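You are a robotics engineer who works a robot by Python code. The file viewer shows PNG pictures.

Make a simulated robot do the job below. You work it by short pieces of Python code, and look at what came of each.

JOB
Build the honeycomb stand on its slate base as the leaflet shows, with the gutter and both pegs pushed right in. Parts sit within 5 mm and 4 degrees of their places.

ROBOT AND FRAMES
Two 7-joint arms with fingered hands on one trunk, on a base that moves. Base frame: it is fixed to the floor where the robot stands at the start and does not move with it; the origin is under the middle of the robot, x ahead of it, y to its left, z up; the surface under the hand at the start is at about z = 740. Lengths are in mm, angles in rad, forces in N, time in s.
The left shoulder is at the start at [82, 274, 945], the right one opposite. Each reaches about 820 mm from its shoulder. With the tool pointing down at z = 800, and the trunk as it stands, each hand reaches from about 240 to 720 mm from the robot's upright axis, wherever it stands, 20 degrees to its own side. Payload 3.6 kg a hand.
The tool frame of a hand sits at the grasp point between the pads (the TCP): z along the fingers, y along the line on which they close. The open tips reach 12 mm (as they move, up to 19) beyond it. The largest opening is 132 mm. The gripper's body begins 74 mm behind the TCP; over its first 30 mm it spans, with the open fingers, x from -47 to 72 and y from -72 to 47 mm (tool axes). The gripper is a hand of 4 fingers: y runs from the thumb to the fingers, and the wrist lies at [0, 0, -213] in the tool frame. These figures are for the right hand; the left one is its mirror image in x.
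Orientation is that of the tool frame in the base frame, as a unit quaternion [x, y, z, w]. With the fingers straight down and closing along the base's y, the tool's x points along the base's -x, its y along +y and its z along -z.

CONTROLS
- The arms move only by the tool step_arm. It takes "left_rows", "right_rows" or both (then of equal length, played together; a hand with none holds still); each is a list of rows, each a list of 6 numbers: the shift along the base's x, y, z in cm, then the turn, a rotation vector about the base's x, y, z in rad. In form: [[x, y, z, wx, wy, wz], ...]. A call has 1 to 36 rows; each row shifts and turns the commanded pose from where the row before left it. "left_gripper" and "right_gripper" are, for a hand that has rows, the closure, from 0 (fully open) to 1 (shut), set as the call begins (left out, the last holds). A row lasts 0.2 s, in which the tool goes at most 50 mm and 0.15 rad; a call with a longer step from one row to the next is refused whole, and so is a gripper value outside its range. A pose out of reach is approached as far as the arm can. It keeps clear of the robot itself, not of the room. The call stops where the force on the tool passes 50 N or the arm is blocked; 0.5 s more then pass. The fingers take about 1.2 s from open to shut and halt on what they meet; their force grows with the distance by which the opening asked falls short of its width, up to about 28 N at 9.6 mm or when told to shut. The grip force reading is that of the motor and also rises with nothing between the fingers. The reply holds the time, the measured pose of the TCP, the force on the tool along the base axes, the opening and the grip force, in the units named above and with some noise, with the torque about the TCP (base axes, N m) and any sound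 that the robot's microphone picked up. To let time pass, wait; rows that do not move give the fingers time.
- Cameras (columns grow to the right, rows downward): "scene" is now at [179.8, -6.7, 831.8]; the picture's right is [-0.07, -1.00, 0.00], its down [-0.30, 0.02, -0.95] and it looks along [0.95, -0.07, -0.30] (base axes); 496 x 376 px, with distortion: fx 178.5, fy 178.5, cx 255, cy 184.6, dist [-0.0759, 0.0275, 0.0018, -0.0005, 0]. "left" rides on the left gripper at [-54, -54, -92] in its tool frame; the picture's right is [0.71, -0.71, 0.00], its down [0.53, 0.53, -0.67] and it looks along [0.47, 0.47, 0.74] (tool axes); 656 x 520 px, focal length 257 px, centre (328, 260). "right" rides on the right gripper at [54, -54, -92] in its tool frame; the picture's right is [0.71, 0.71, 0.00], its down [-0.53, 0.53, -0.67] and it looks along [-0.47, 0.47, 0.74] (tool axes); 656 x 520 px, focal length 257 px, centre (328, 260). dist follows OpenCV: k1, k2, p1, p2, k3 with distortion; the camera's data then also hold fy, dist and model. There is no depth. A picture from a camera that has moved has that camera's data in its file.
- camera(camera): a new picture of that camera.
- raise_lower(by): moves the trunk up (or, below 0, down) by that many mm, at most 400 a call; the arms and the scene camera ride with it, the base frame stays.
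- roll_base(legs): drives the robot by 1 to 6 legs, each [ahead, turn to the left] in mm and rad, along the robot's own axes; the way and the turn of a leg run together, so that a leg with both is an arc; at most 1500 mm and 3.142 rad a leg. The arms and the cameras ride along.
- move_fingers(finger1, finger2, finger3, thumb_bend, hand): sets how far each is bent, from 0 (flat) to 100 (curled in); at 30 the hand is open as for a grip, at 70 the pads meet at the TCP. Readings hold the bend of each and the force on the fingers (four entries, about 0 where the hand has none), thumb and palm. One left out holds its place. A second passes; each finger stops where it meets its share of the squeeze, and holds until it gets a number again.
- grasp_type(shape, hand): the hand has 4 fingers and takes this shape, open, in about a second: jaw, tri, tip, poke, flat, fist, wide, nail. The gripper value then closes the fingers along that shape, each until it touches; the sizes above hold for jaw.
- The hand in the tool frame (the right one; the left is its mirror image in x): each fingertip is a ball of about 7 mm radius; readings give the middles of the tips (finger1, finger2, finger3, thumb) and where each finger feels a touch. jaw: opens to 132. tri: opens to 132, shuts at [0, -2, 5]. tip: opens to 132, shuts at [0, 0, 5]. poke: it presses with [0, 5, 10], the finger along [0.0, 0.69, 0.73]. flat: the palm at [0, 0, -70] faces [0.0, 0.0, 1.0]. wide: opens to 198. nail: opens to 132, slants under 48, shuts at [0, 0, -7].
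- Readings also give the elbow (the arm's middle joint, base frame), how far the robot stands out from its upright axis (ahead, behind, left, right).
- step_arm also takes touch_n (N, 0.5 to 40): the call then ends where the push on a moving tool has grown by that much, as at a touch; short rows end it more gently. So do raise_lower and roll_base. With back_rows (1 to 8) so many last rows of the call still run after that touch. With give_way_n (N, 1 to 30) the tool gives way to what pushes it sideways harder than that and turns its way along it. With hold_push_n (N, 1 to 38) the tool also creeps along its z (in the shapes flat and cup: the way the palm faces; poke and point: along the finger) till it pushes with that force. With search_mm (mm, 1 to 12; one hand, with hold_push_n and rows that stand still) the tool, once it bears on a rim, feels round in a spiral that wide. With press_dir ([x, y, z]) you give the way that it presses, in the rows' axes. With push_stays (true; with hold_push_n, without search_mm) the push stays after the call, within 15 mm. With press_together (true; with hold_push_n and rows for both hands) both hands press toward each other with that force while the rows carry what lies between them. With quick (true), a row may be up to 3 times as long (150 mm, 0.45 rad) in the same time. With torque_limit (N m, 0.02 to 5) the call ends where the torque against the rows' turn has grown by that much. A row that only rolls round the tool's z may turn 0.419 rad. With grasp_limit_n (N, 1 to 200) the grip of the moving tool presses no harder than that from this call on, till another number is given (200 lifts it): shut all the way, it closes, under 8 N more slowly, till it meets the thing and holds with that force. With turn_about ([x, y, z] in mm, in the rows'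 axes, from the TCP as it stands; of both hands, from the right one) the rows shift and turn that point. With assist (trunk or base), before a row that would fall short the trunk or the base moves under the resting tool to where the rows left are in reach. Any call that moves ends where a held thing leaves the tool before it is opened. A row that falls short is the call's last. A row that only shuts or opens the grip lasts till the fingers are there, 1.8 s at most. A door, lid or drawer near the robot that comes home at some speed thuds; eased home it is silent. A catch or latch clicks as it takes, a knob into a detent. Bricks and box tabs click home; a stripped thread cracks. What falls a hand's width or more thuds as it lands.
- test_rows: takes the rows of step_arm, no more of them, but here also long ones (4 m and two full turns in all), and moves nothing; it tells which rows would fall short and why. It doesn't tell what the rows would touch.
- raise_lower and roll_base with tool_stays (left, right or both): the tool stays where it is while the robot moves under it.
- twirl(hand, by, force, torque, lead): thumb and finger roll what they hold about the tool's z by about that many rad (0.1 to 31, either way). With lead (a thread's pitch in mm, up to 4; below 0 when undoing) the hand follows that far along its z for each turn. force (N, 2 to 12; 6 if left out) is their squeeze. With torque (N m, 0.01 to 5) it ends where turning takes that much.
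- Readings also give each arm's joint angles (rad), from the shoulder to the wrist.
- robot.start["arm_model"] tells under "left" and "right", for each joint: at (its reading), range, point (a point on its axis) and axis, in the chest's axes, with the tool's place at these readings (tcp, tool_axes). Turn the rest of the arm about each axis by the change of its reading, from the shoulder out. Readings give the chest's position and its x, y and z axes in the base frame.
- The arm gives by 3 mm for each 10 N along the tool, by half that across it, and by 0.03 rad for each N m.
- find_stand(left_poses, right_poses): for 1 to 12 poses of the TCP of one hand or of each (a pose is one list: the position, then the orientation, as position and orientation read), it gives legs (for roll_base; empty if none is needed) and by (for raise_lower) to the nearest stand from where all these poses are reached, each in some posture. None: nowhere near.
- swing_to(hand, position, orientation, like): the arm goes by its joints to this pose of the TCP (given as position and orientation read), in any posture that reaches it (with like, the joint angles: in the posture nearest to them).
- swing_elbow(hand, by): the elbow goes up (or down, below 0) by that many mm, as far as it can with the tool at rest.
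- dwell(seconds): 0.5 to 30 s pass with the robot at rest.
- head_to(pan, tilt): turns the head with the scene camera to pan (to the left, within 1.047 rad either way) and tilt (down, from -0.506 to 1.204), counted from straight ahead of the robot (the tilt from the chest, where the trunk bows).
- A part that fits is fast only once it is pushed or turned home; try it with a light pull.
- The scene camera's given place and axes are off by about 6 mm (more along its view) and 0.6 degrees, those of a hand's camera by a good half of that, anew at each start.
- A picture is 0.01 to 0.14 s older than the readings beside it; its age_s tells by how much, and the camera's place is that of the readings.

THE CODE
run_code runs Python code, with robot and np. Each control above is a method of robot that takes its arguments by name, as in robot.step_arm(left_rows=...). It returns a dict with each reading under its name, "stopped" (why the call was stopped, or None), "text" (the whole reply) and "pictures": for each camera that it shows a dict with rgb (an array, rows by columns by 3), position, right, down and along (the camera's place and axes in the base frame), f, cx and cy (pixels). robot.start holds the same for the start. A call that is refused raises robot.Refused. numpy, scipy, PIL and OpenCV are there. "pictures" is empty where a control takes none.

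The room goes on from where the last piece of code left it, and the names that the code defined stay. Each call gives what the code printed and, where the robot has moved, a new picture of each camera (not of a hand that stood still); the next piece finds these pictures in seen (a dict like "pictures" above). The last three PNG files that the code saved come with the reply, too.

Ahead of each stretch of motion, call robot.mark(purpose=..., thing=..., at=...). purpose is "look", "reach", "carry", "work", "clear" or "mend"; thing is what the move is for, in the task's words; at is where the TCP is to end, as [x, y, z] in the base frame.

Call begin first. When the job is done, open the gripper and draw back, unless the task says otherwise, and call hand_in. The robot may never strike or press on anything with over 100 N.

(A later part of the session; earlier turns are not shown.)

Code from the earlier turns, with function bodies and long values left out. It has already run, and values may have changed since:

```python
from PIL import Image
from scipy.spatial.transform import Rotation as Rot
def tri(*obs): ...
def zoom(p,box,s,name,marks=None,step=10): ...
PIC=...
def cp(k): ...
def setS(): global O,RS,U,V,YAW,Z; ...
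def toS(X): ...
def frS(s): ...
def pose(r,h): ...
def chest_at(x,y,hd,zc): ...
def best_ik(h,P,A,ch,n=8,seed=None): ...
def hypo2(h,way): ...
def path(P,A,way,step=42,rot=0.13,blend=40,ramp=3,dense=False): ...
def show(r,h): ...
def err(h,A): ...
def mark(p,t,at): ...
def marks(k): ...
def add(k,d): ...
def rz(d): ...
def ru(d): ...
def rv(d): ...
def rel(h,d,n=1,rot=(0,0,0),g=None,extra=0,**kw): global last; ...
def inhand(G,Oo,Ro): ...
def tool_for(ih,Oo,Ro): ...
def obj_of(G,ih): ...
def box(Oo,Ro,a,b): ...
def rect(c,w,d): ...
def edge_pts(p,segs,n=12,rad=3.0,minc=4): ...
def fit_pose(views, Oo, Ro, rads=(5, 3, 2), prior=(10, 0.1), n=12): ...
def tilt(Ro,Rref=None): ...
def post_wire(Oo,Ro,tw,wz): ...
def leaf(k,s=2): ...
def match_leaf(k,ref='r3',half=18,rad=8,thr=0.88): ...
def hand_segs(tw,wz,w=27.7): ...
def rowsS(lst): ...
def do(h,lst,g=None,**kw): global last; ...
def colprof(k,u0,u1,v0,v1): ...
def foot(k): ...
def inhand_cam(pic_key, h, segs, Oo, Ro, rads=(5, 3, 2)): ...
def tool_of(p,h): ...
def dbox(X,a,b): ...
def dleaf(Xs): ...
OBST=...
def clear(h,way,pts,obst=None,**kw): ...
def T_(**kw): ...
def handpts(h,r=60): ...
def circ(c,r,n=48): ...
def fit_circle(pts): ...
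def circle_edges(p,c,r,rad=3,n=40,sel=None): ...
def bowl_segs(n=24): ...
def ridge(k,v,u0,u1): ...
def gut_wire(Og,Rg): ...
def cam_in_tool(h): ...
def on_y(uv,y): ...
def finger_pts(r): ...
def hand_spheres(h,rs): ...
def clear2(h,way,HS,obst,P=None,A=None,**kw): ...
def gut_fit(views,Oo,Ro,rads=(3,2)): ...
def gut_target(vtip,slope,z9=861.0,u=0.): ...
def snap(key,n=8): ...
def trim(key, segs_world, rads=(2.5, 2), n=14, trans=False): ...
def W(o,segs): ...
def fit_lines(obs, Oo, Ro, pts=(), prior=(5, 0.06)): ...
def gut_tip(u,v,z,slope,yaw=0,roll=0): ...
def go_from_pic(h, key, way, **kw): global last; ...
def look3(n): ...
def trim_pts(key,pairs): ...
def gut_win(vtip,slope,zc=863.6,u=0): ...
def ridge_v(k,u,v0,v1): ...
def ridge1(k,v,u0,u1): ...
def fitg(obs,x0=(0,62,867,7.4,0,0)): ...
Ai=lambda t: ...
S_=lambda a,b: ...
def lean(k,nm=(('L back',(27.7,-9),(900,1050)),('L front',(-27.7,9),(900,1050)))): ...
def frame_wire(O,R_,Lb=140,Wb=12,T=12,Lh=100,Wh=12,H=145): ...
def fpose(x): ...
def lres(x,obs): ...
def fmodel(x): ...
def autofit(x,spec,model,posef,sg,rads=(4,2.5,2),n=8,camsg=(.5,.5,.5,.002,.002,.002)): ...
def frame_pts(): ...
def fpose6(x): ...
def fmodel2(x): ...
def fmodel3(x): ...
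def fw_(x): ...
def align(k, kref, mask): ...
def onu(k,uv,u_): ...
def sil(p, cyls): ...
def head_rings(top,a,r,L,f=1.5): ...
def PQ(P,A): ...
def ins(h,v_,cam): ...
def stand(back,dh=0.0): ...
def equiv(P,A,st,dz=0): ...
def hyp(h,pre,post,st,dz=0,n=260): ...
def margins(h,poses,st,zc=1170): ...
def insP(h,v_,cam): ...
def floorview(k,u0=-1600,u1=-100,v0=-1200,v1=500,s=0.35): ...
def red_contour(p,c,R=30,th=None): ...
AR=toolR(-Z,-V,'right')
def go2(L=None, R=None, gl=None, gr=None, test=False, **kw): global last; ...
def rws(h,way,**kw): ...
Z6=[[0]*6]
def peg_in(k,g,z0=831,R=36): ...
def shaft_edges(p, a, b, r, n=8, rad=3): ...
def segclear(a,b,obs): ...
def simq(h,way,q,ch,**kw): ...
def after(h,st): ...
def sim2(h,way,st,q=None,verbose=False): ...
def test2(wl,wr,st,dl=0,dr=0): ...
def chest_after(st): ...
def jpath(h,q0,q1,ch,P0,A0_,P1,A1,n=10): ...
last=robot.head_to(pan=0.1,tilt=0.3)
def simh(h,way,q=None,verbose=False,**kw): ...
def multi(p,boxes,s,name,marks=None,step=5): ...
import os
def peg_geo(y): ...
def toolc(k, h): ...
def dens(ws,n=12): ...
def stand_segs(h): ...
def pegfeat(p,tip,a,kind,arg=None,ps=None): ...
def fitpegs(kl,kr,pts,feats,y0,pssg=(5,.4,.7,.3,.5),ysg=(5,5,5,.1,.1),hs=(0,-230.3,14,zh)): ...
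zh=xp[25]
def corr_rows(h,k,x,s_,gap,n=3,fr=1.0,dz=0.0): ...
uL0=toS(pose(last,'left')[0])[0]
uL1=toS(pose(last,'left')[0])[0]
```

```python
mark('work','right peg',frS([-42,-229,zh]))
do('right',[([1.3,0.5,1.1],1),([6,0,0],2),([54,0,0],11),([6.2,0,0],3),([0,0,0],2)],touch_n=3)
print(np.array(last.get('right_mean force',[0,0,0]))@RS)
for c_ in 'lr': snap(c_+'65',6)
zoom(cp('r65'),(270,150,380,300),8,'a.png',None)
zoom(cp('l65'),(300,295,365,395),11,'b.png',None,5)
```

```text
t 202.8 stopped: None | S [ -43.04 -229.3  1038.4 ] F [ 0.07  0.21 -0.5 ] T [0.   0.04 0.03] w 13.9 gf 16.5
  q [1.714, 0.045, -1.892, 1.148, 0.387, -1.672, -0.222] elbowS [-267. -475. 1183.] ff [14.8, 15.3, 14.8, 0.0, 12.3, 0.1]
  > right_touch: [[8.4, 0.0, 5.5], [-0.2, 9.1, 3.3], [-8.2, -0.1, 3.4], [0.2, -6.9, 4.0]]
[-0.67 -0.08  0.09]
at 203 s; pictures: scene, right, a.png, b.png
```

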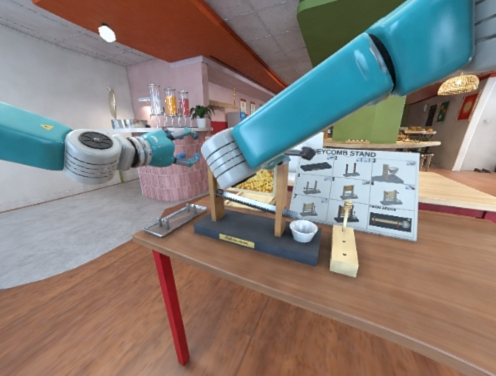

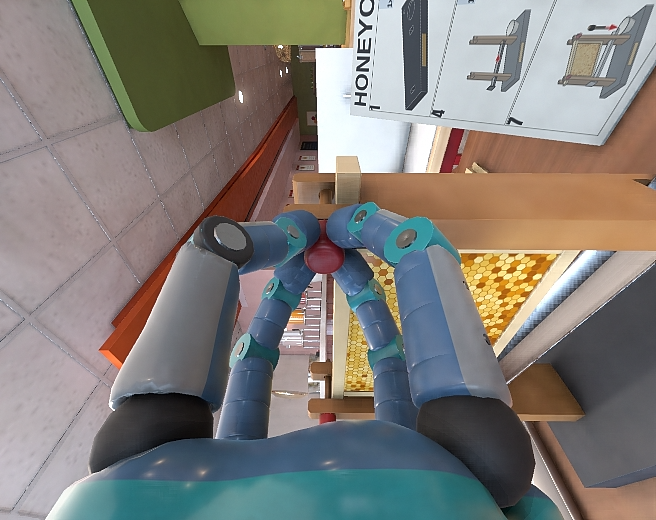

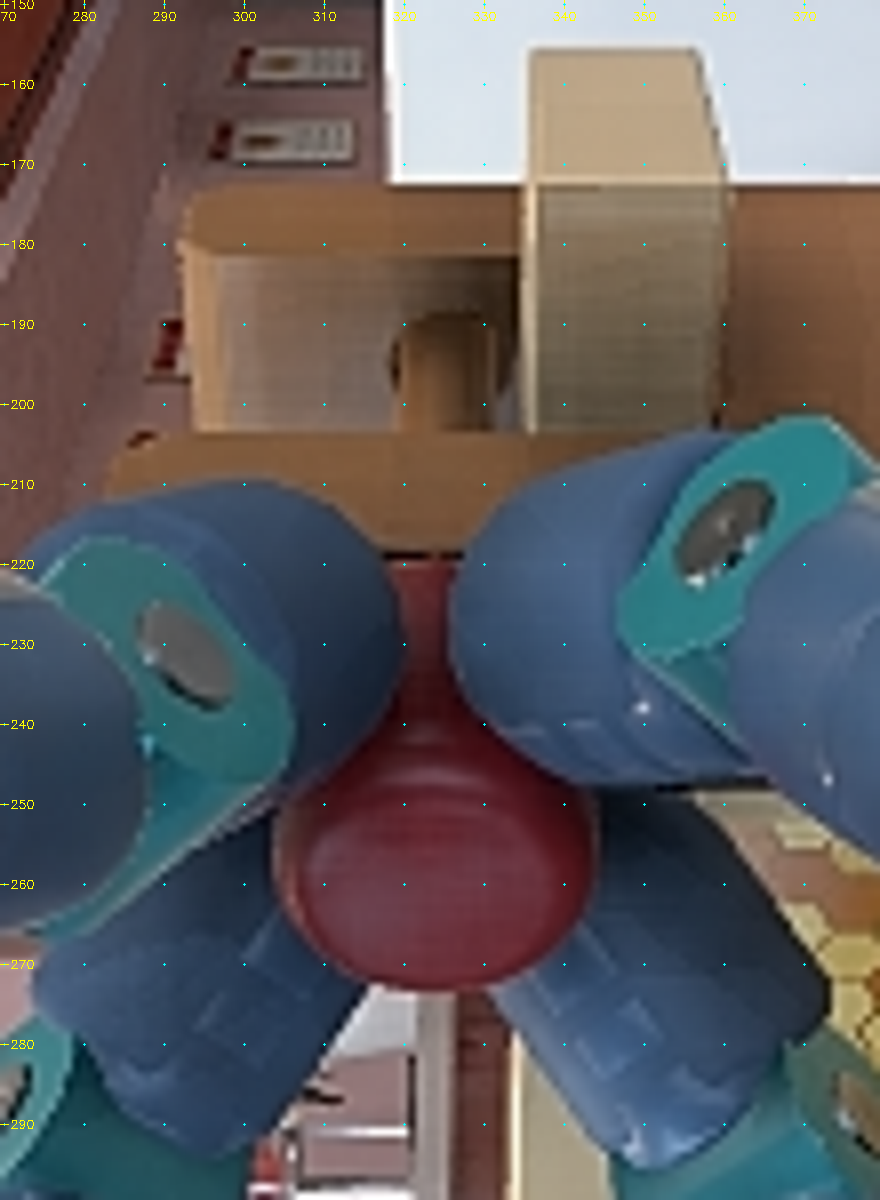

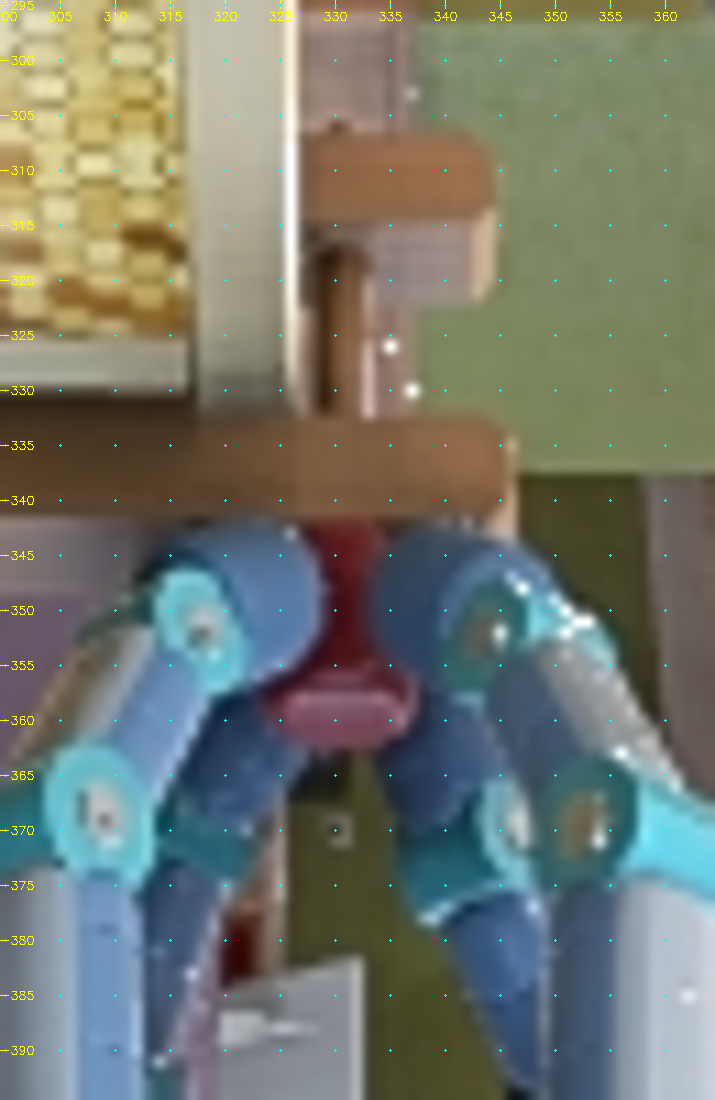

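```python
zoom(cp('r52'),(20,140,190,280),8,'a.png',None)
zoom(cp('r49'),(0,150,180,300),7,'b.png',None)
zoom(cp('l53'),(365,100,435,180),12,'c.png',None)
for fw_d,dh in ((90,0.25),(120,0.3),(0,0.35),(150,0.35)):
    st2_=stand(-fw_d if fw_d else -1e-3,dh); x,y,hd=last['robot x, y, heading']
    P,A=pose(last,'left'); HS=hand_spheres('left',[33]*4); X=P+HS[:,:3]@A.T; m=1e9
    for t in np.linspace(0.001,1,30):
        s_=stand(-max(fw_d,1e-3)*t,dh*t); Y=(X-[x,y,0])@Rot.from_rotvec([0,0,s_[2]-hd]).as_matrix().T+[s_[0],s_[1],0]
        m=min(m,float((dbox(toS(Y),(-49,-256,880),(36,26,1059))-HS[:,3]).min()))
    Pe,Ae=equiv(frS([75.3,-414.3,935]),AR,st2_)
    print(fw_d,dh,'axis',np.round(toS([*st2_[:2],0])[:2]),'L after',np.round(toS(after('left',st2_)[0])),'min clear',round(m),'R before',np.round(toS(Pe)),margins('right',[(frS([75.3,-414.3,z_]),AR) for z_ in (870,935)]+[(frS([56,-325.5,z_]),AR) for z_ in (870,935)],st2_),
          [round(float(best_ik('right',frS([56,-325.5,900]),AR,chest_at(*st2_,1170),n=4)[0][2][3]),2)])
```

```text
90 0.25 axis [-558. -383.] L after [-152.  158. 1037.] min clear 51 R before [ -33. -609.  935.] [0.79, 0.48, 0.78, 0.72] [1.36]
120 0.3 axis [-533. -368.] L after [-154.  193. 1037.] min clear 51 R before [ -72. -646.  935.] [0.82, 0.72, 0.79, 0.7] [1.6]
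0 0.35 axis [-639. -422.] L after [-289.  156. 1037.] min clear 51 R before [  35. -660.  935.] [0.76, 0.68, 0.73, 0.54] [0.91]
150 0.35 axis [-508. -351.] L after [-158.  228. 1037.] min clear 51 R before [-113. -682.  935.] [0.65, 0.6, 0.72, 0.69] [1.81]
at 203 s; pictures: a.png, b.png, c.png
```

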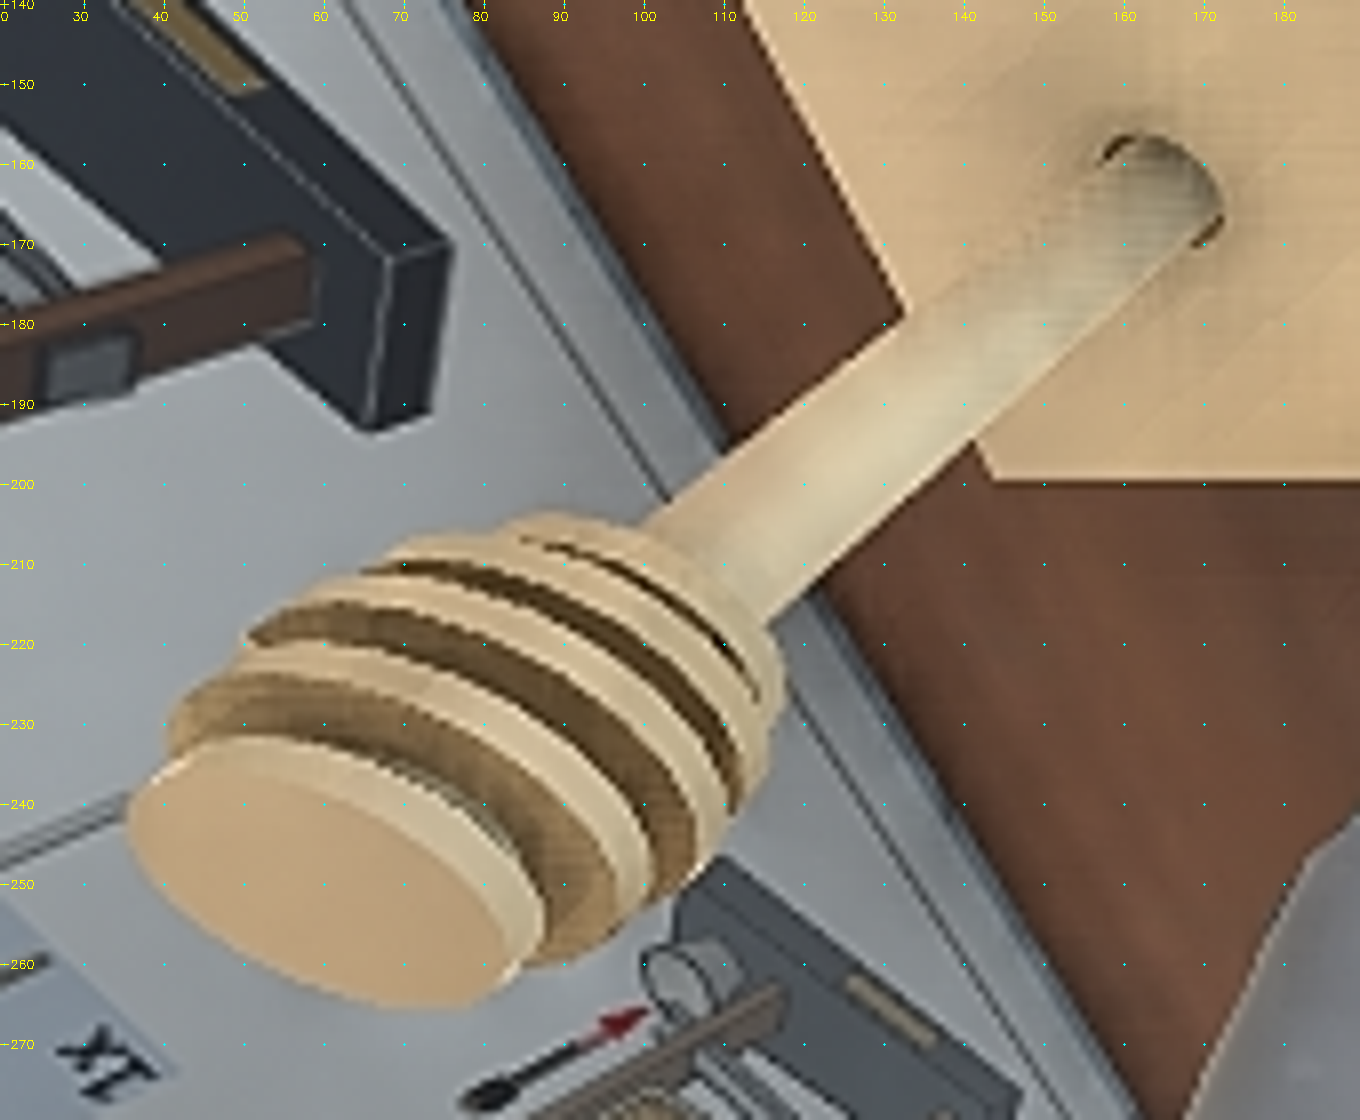

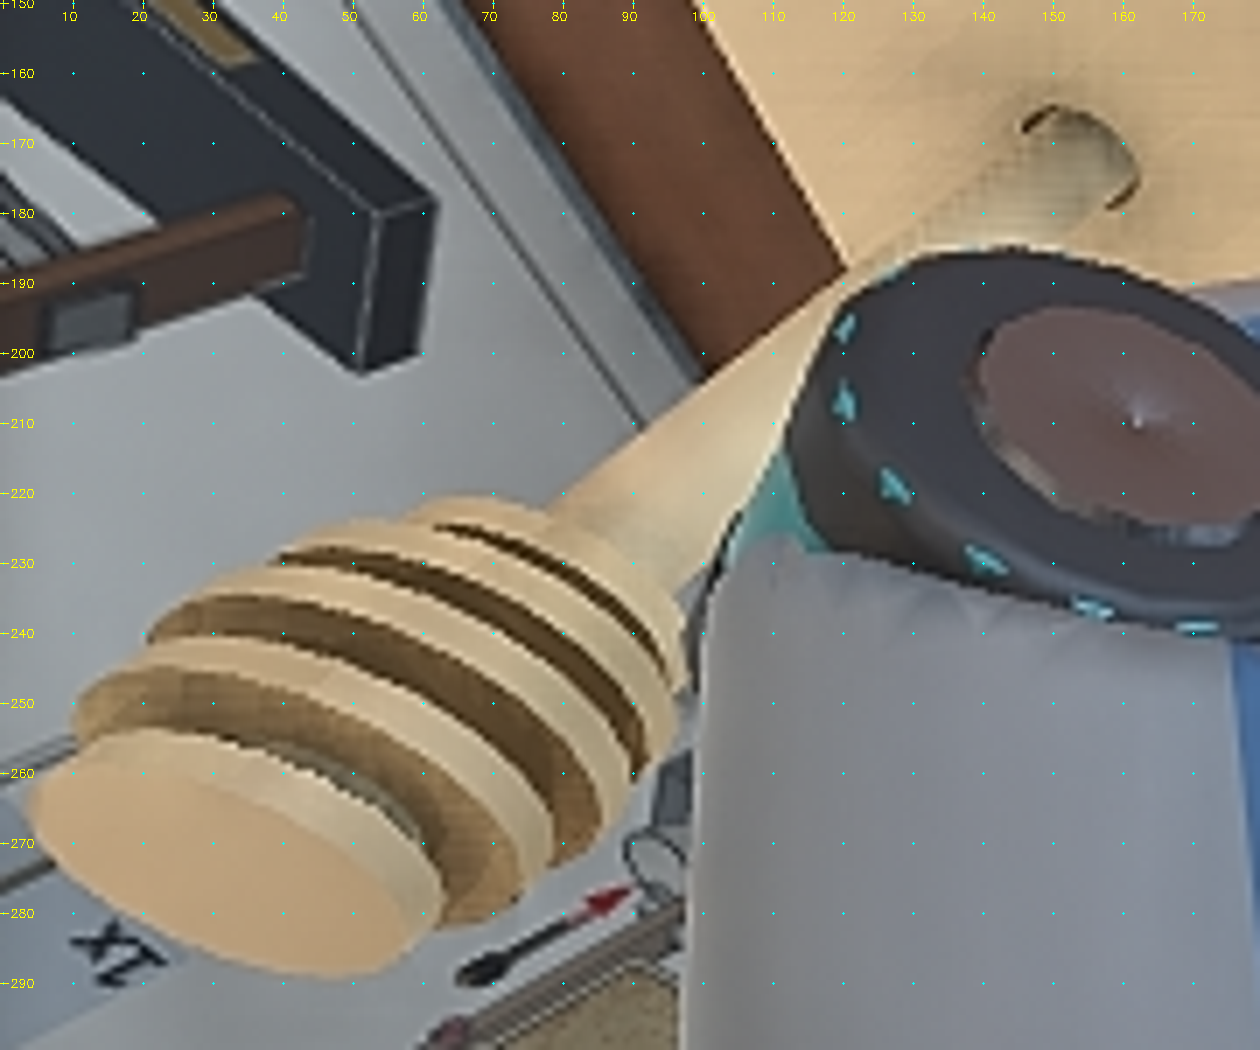

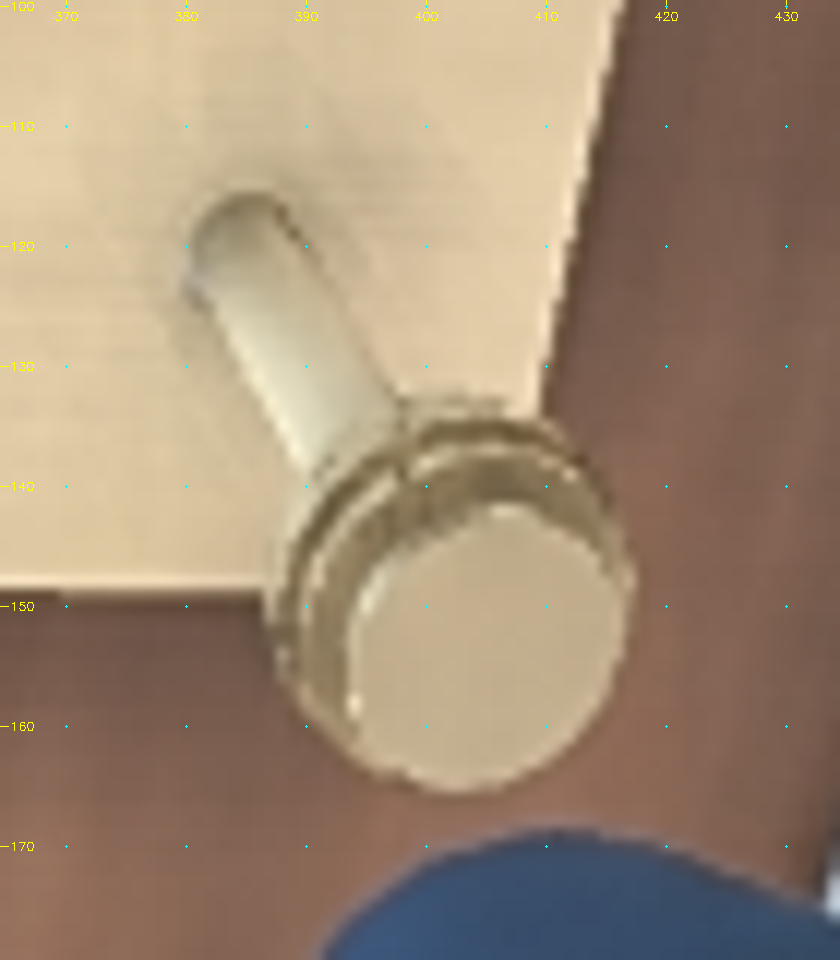

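```python
Xd,e=tri((cp('r52'),60.3,250),(cp('r49'),31.5,272.5),(cp('l53'),405,153.7),(cp('s48'),457,223)); print('dipper top',toS(Xd),e)
Xh,e=tri((cp('r52'),164.5,164),(cp('r49'),153.5,172.5),(cp('l53'),385.3,120.5),(cp('s48'),412.5,262.7)); print('dipper hole in block',toS(Xh),e)
ad=(Xd-Xh)/np.linalg.norm(Xd-Xh); print(ad@RS)
discs=[(0,3.6,10.2),(7,10.6,12.6),(14,17.6,13.2),(21,24.6,12.6),(28,31.6,10.2)]
def ring(c,a,r):
    e1=np.cross(a,U); e1/=np.linalg.norm(e1); e2=np.cross(a,e1); return np.array([c+r*(np.cos(t)*e1+np.sin(t)*e2) for t in np.linspace(0,2*np.pi,40)])
zoom(cp('r52'),(20,140,190,280),8,'a.png',[ring(Xd-ad*z0,ad,r) for z0,z1,r in discs])
st3_=stand(-130); Pe,Ae=equiv(frS([75.3,-414.3,935]),AR,st3_); print('R before',np.round(toS(Pe)),margins('right',[(frS([75.3,-414.3,z_]),AR) for z_ in (870,935)]+[(frS([56,-325.5,z_]),AR) for z_ in (870,935)],st3_))
P,A=pose(last,'right')
wr=[(P-45*U,A),(frS([-115,-275,1025]),rv(12)@A),(frS([-95,-400,965]),rv(60)@A),(Pe,Ae)]
obs4={'postR':((-49,-240,772),(36,-221,1059)),'bar':((-13,-256,880),(13,25,1035)),'bowl':((-41,-340,770),(41,-258,805)),'dipper':OBST['dipper'],'gut':((-19,-285,820),(19,12,878))}
print(clear2('right',wr[1:],hand_spheres('right',[34]*4),obs4,P=wr[0][0],A=wr[0][1],step=38,blend=25))
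mm,q_,el,tr=simh('right',wr,step=38,blend=25); print(mm,q_,el)
PL,AL_=pose(last,'left'); wl=[(frS([-250,50,1030]),AL_)]
mm,q_,el,tr=simh('left',wl); print(mm,q_,el)
R=Z6*3+rws('right',wr,step=38,blend=25); L=Z6*6+rws('left',wl,step=25); go2(L,R,test=True)
```

```text
dipper top [  75.6  -414.45  878.33] [array([ 3. , -1.1]), array([3.9, 0.8]), array([0.9, 2.6]), array([-0.8, -0.8])]
dipper hole in block [  76.16 -413.94  777.44] [array([ 0.9, -0.3]), array([0.7, 1.4]), array([0.8, 1.5]), array([-0.5,  0. ])]
[-0.01 -0.01  1.  ]
R before [ -48. -456.  935.] [0.77, 0.65, 0.75, 0.71]
{'postR': 29.4, 'bar': 61.9, 'bowl': 148.0, 'dipper': 89.3, 'gut': 129.5}
(0.14, 6) [ 1.45  0.8  -1.39  1.33  1.63 -1.43 -1.23] [-196. -701. 1186.]
(0.33, 4) [ 1.08  1.53 -1.63  2.18 -0.92 -0.84  0.04] [-668.  169. 1197.]
19 every row is in reach
at 203 s; pictures: scene, a.png
```

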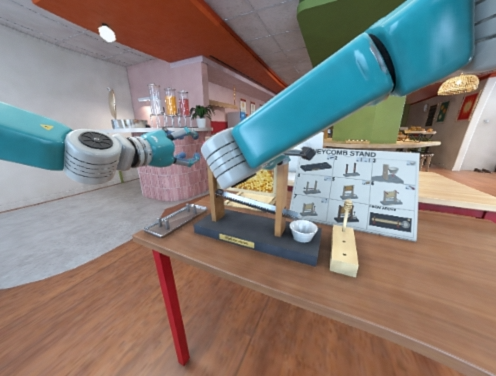

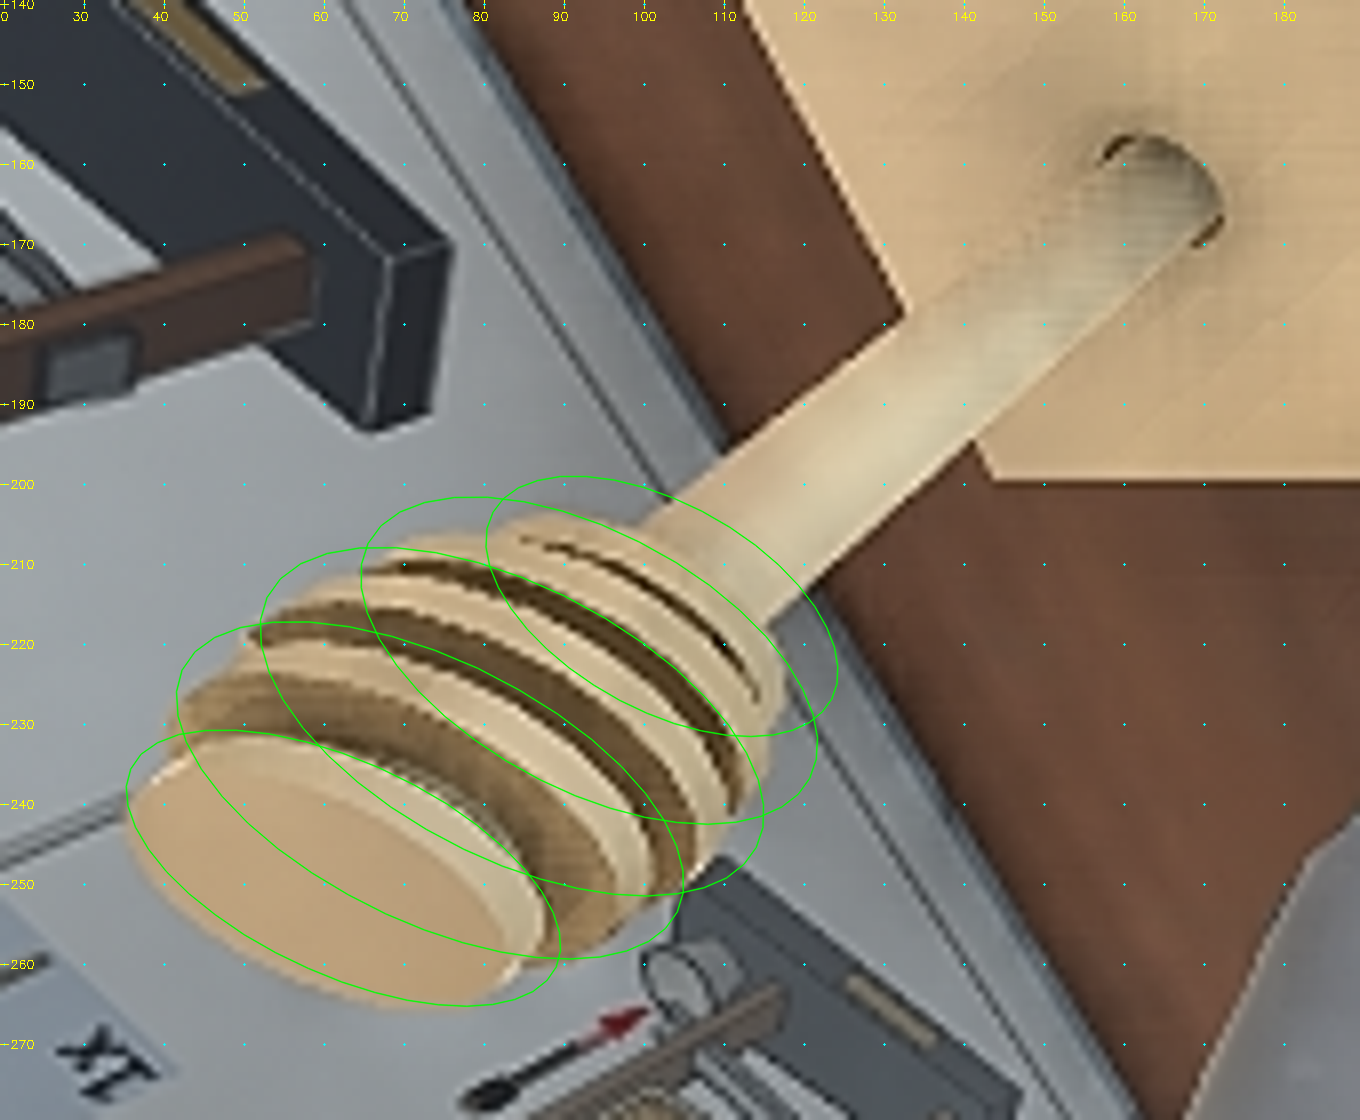

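```python
wr=[(P-50*U,A),(frS([-115,-275,1025]),rv(12)@A),(frS([-95,-400,965]),rv(60)@A),(Pe,Ae)]
R=Z6*3+rws('right',wr,step=36,blend=18); L=Z6*7+rws('left',wl,step=25)
_,pos,ro=path(P,A,wr,dense=True,step=36,blend=18); print([np.round(toS(p_)).tolist() for p_ in pos[:6]])
mark('reach','dipper',frS([75.6,-414.3,870.5]))
go2(L,R,gr=0.55)
for c_ in 'lsr': snap(c_+'66',6)
Image.fromarray(PIC['l66']['rgb']).resize((1312,1040),Image.LANCZOS).save('a.png')
zoom(cp('s66'),(170,110,380,290),7,'b.png',None,20)
```

```text
[[-43.0, -229.0, 1038.0], [-55.0, -229.0, 1038.0], [-78.0, -230.0, 1038.0], [-100.0, -245.0, 1034.0], [-112.0, -271.0, 1026.0], [-112.0, -292.0, 1017.0]]
t 208.0 stopped: None | S [-250.13   51.18 1030.2 ] F [-0.17 -0.23 -0.8 ] T [ 0.02  0.02 -0.02] w 53.0 gf 0.0
  q [1.108, 1.545, -1.655, 2.196, -0.916, -0.84, 0.049] elbowS [-669.  167. 1198.] ff [0.0, 0.0, 0.0, 0.1, 0.1, 0.1]
t 208.0 stopped: None | S [ -46.65 -455.49  934.4 ] F [-0.92  0.06 -0.2 ] T [-0.04 -0.02  0.03] w 58.7 gf 0.0
  q [1.452, 0.805, -1.379, 1.328, 1.632, -1.442, -1.227] elbowS [-194. -705. 1186.] ff [0.0, 0.0, 0.1, 0.0, 0.0, 0.0]
at 208 s; pictures: scene, right, left, a.png, b.png
```

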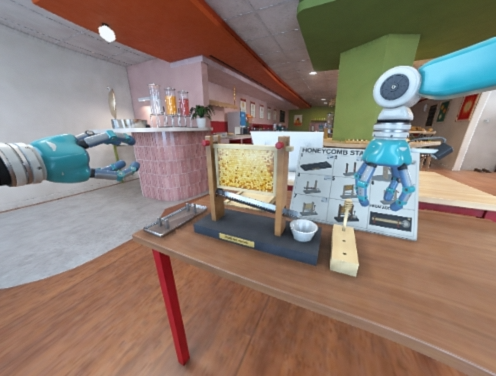

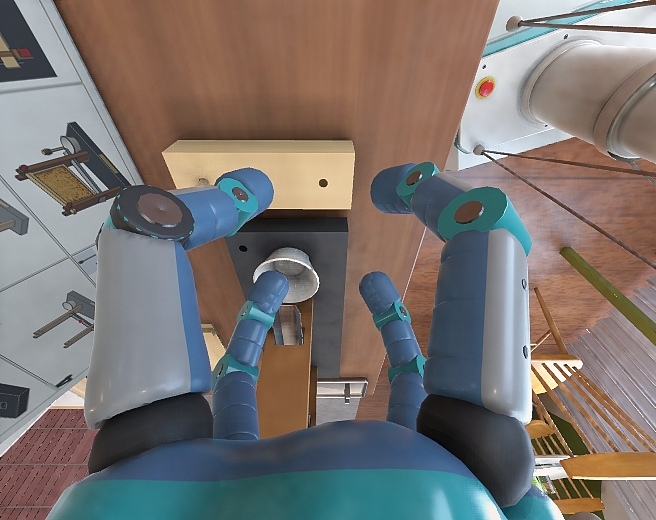

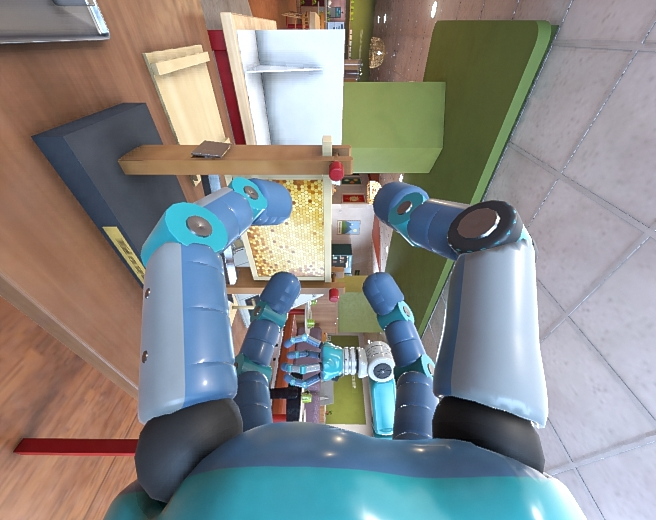

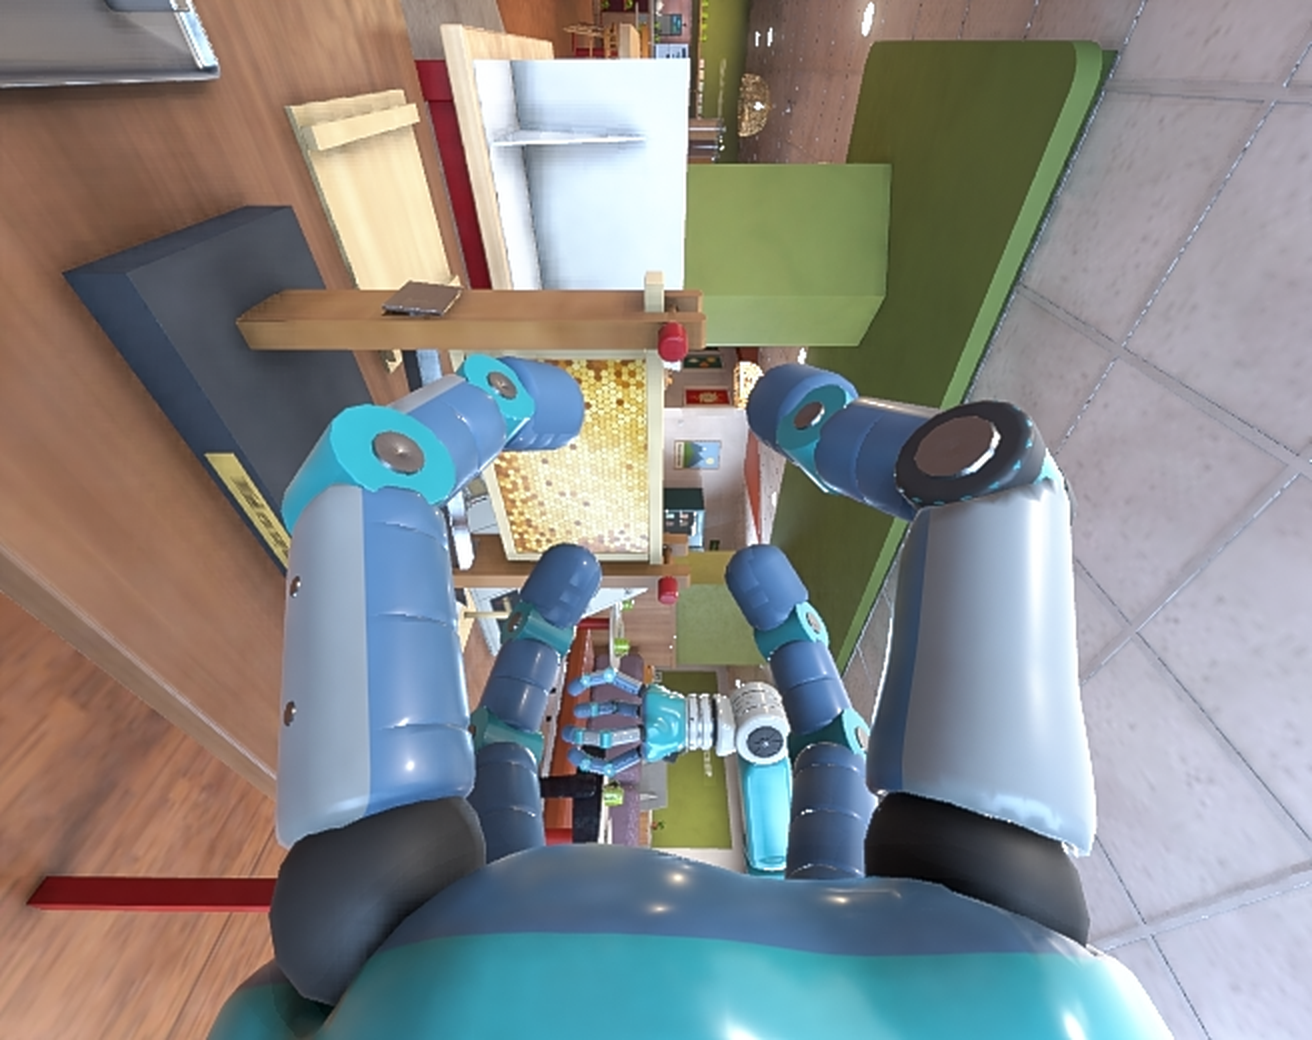

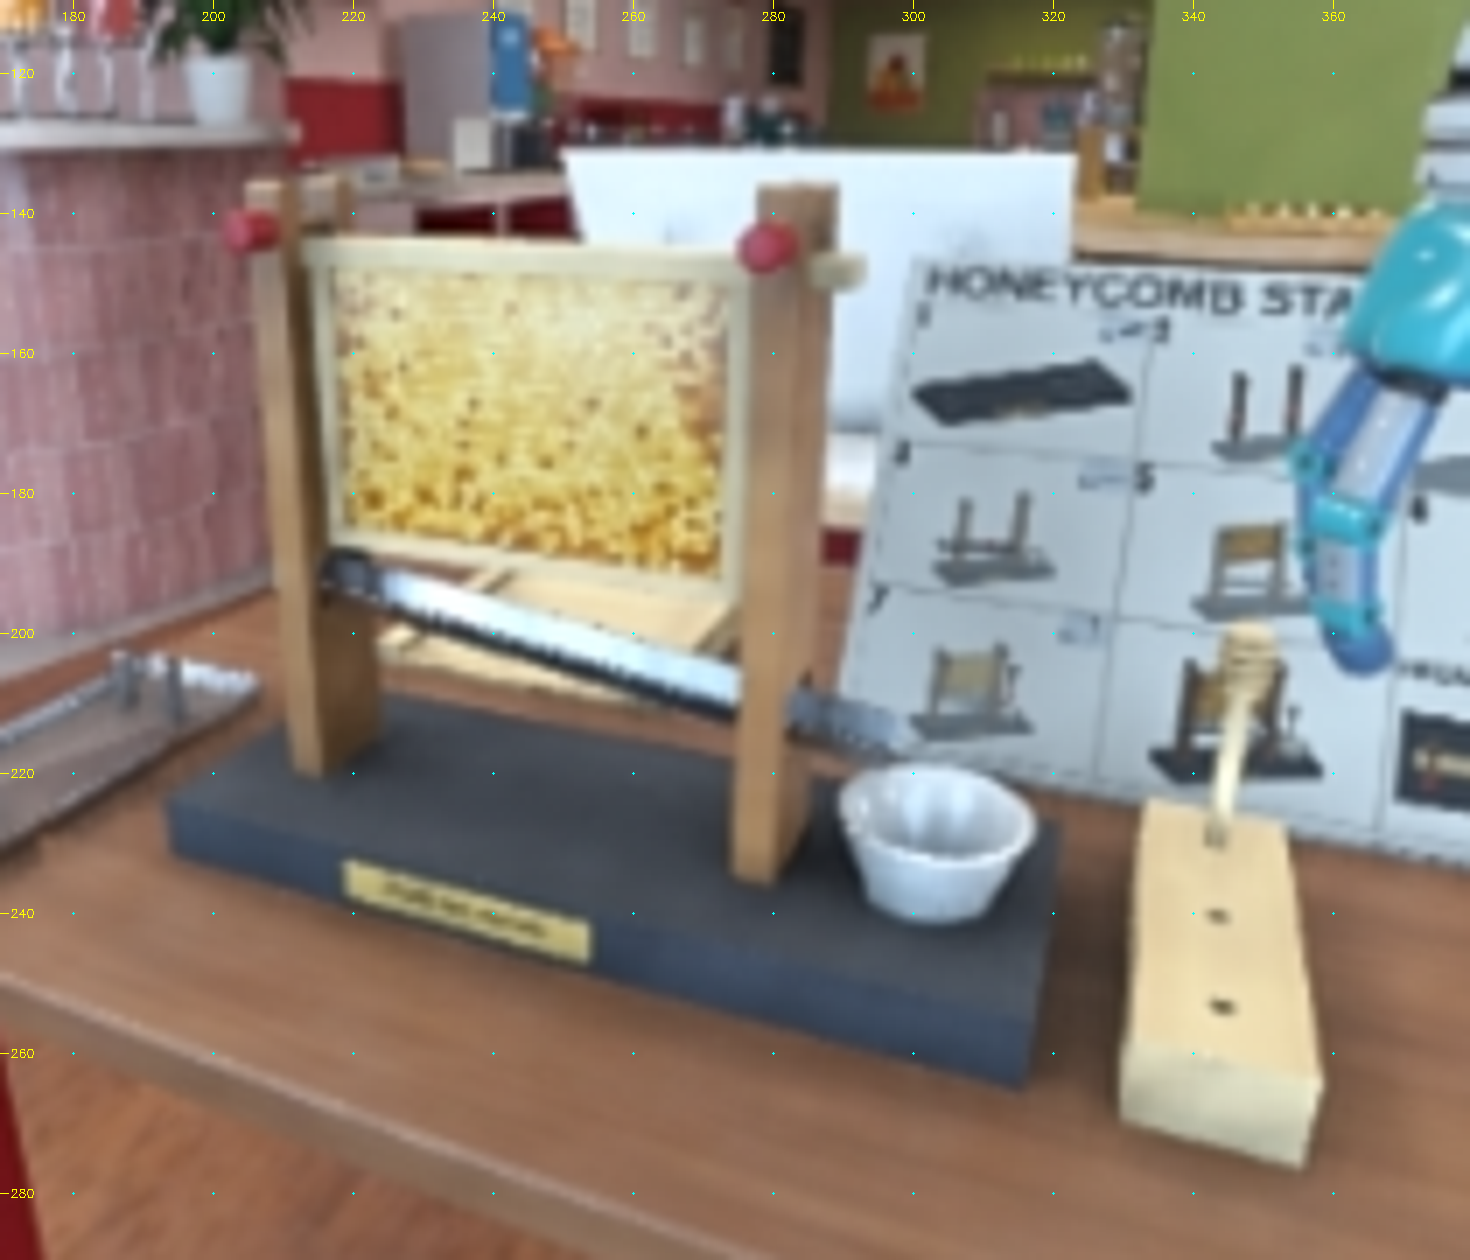

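```python
zoom(cp('l64'),(60,120,180,180),12,'a.png',None,5)
zoom(cp('r64'),(550,70,656,180),10,'b.png',None,5)
zoom(cp('l66'),(310,130,360,185),11,'_a.png',None,5); zoom(cp('l66'),(310,262,360,317),11,'_b.png',None,5)
Image.fromarray(np.hstack([np.array(Image.open('_a.png')),np.array(Image.open('_b.png'))])).save('c.png'); os.remove('_a.png'); os.remove('_b.png')
```

```text
at 208 s; pictures: a.png, b.png, c.png
```

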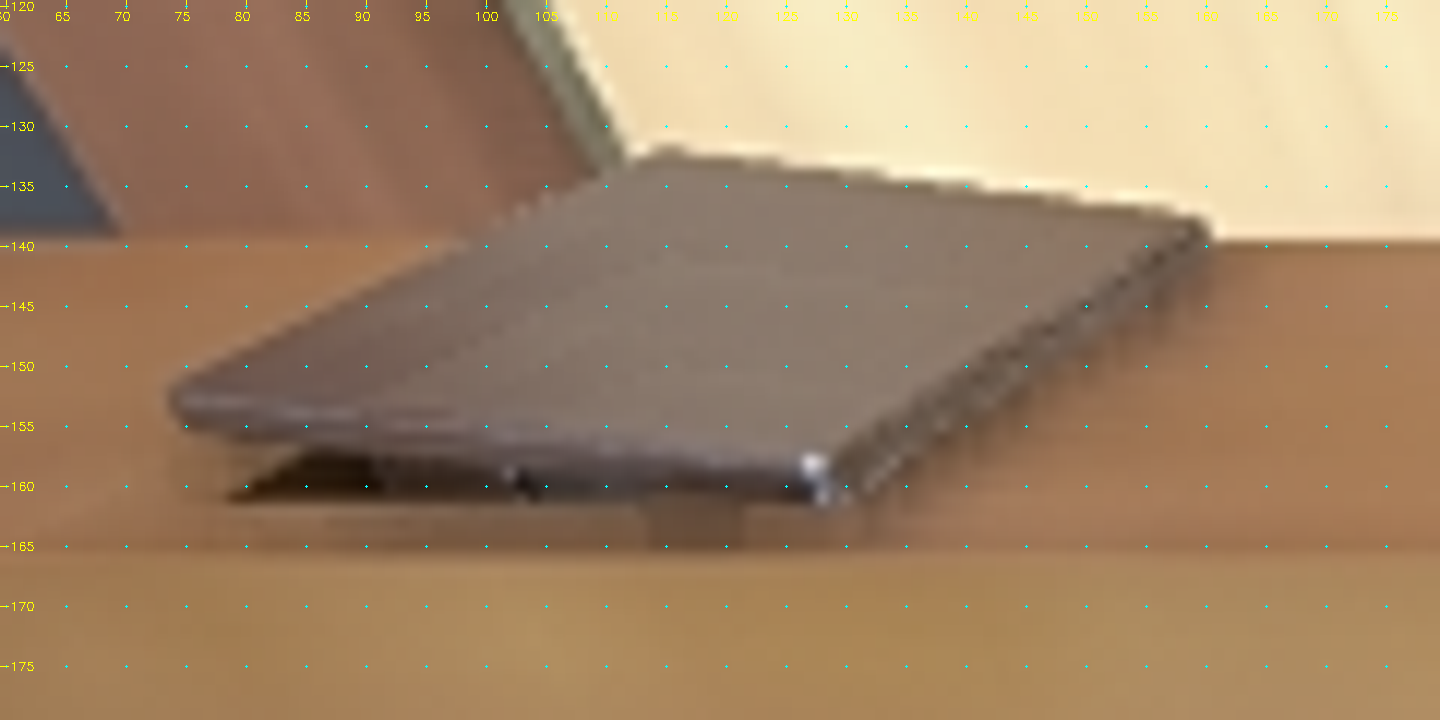

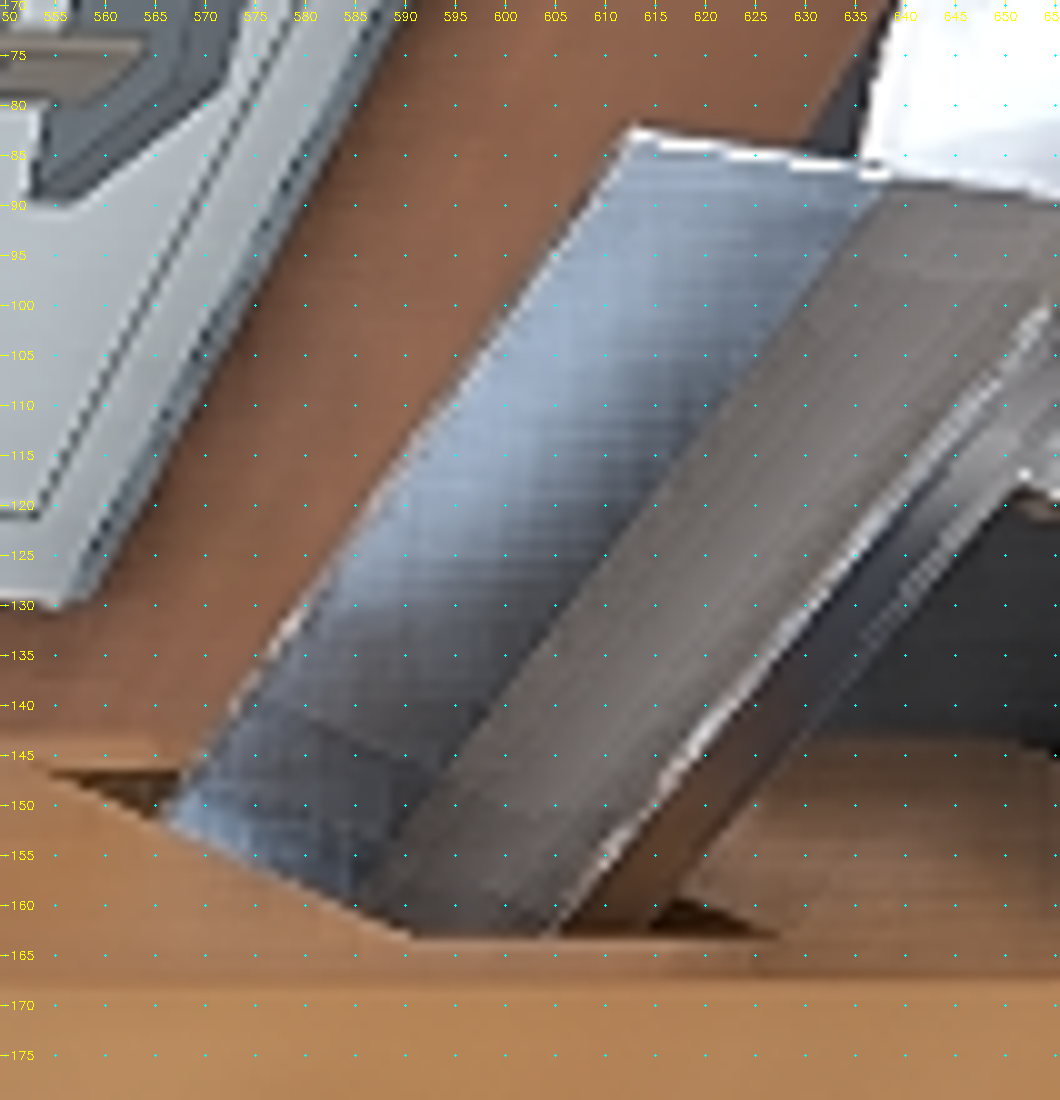

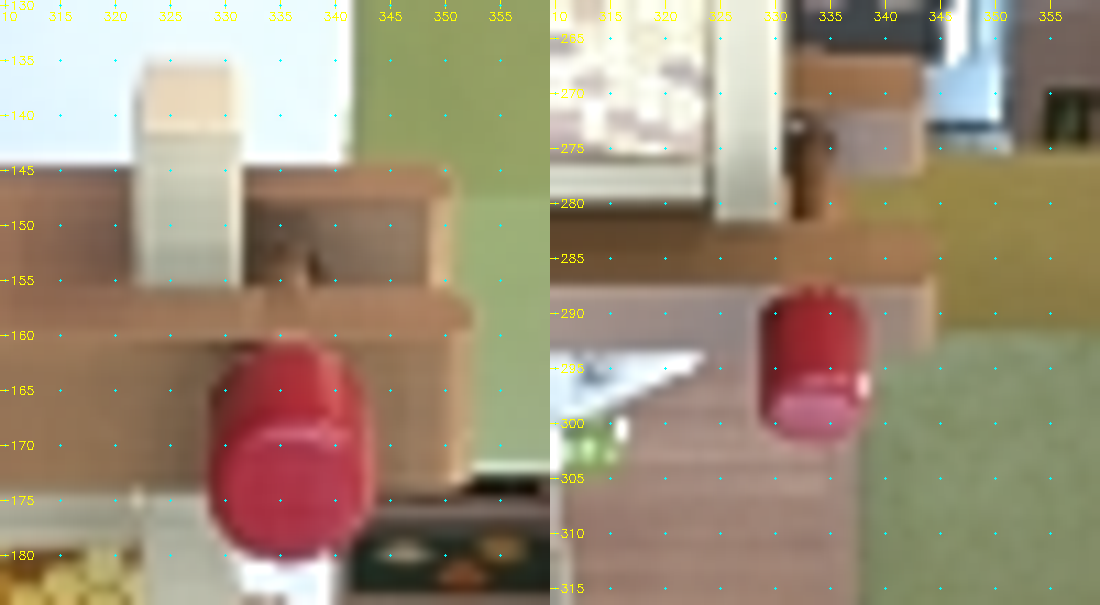

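```python
trim('l64',stand_segs('left'),rads=(3,2)); trim('r64',stand_segs('right'),rads=(3,2))
obs=[('l64',(-22.8,2.7,0),(73.3,152.3),1),('l64',(22.8,2.7,0),(114.7,131.5),1),('l64',(22.8,2.7,35),(159.5,137.5),1),('l64',(-22.8,2.7,35),(127,158),1),('l64',(-22.8,0,35),(129,162),.7),('l64',(-22.8,0,0),(75,155.3),.7),
     ('r64',(17.6,-295.3,14.9),(612.5,82),.7),('r64',(10,-295.3,1.2),(638.5,87.3),.7)]
Og,Rg=fitg(obs,x0=(0,13,861,6.8,0,0))
print('plate top inner corners',toS(Og+Rg@[22.8,0,35]),toS(Og+Rg@[-22.8,0,35]))
zoom(cp('l64'),(60,120,180,180),12,'a.png',gut_wire(Og,Rg)[5:]+box(frS([0,0,0]),RS,(-19,8.99,858.6),(19,9,883.6))+box(frS([0,0,0]),RS,(-27.7,8.99,780),(27.7,9,1000)),5)
```

```text
l64 trim [0.17 1.35 0.06] [-0.04  0.06 -0.08] {0: 0.22, 1: -0.19, 2: -0.09, 3: -0.77, 4: 0.08, 5: -0.04, 6: 0.38, 7: 0.0}
r64 trim [ 5.12 -0.01 -2.69] [-0.19 -1.09 -0.36] {0: 0.68, 1: -0.19, 2: -0.04, 3: -0.15, 4: -0.19, 5: 0.02, 6: 0.1, 7: 0.03}
[  2.25  13.17 860.79   7.52   0.02  -0.02] res [-0.2 -0.7 -0.1 -0.1  0.1 -0.1  0.3  0.4 -0.2  0.2  0.1  0.2 -0.7  0.2  0.7 -0.5] tip [   2.13 -279.59  822.15]
plate top inner corners [ 25.06   8.58 895.48] [-20.54   8.59 895.5 ]
at 208 s; pictures: a.png
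```

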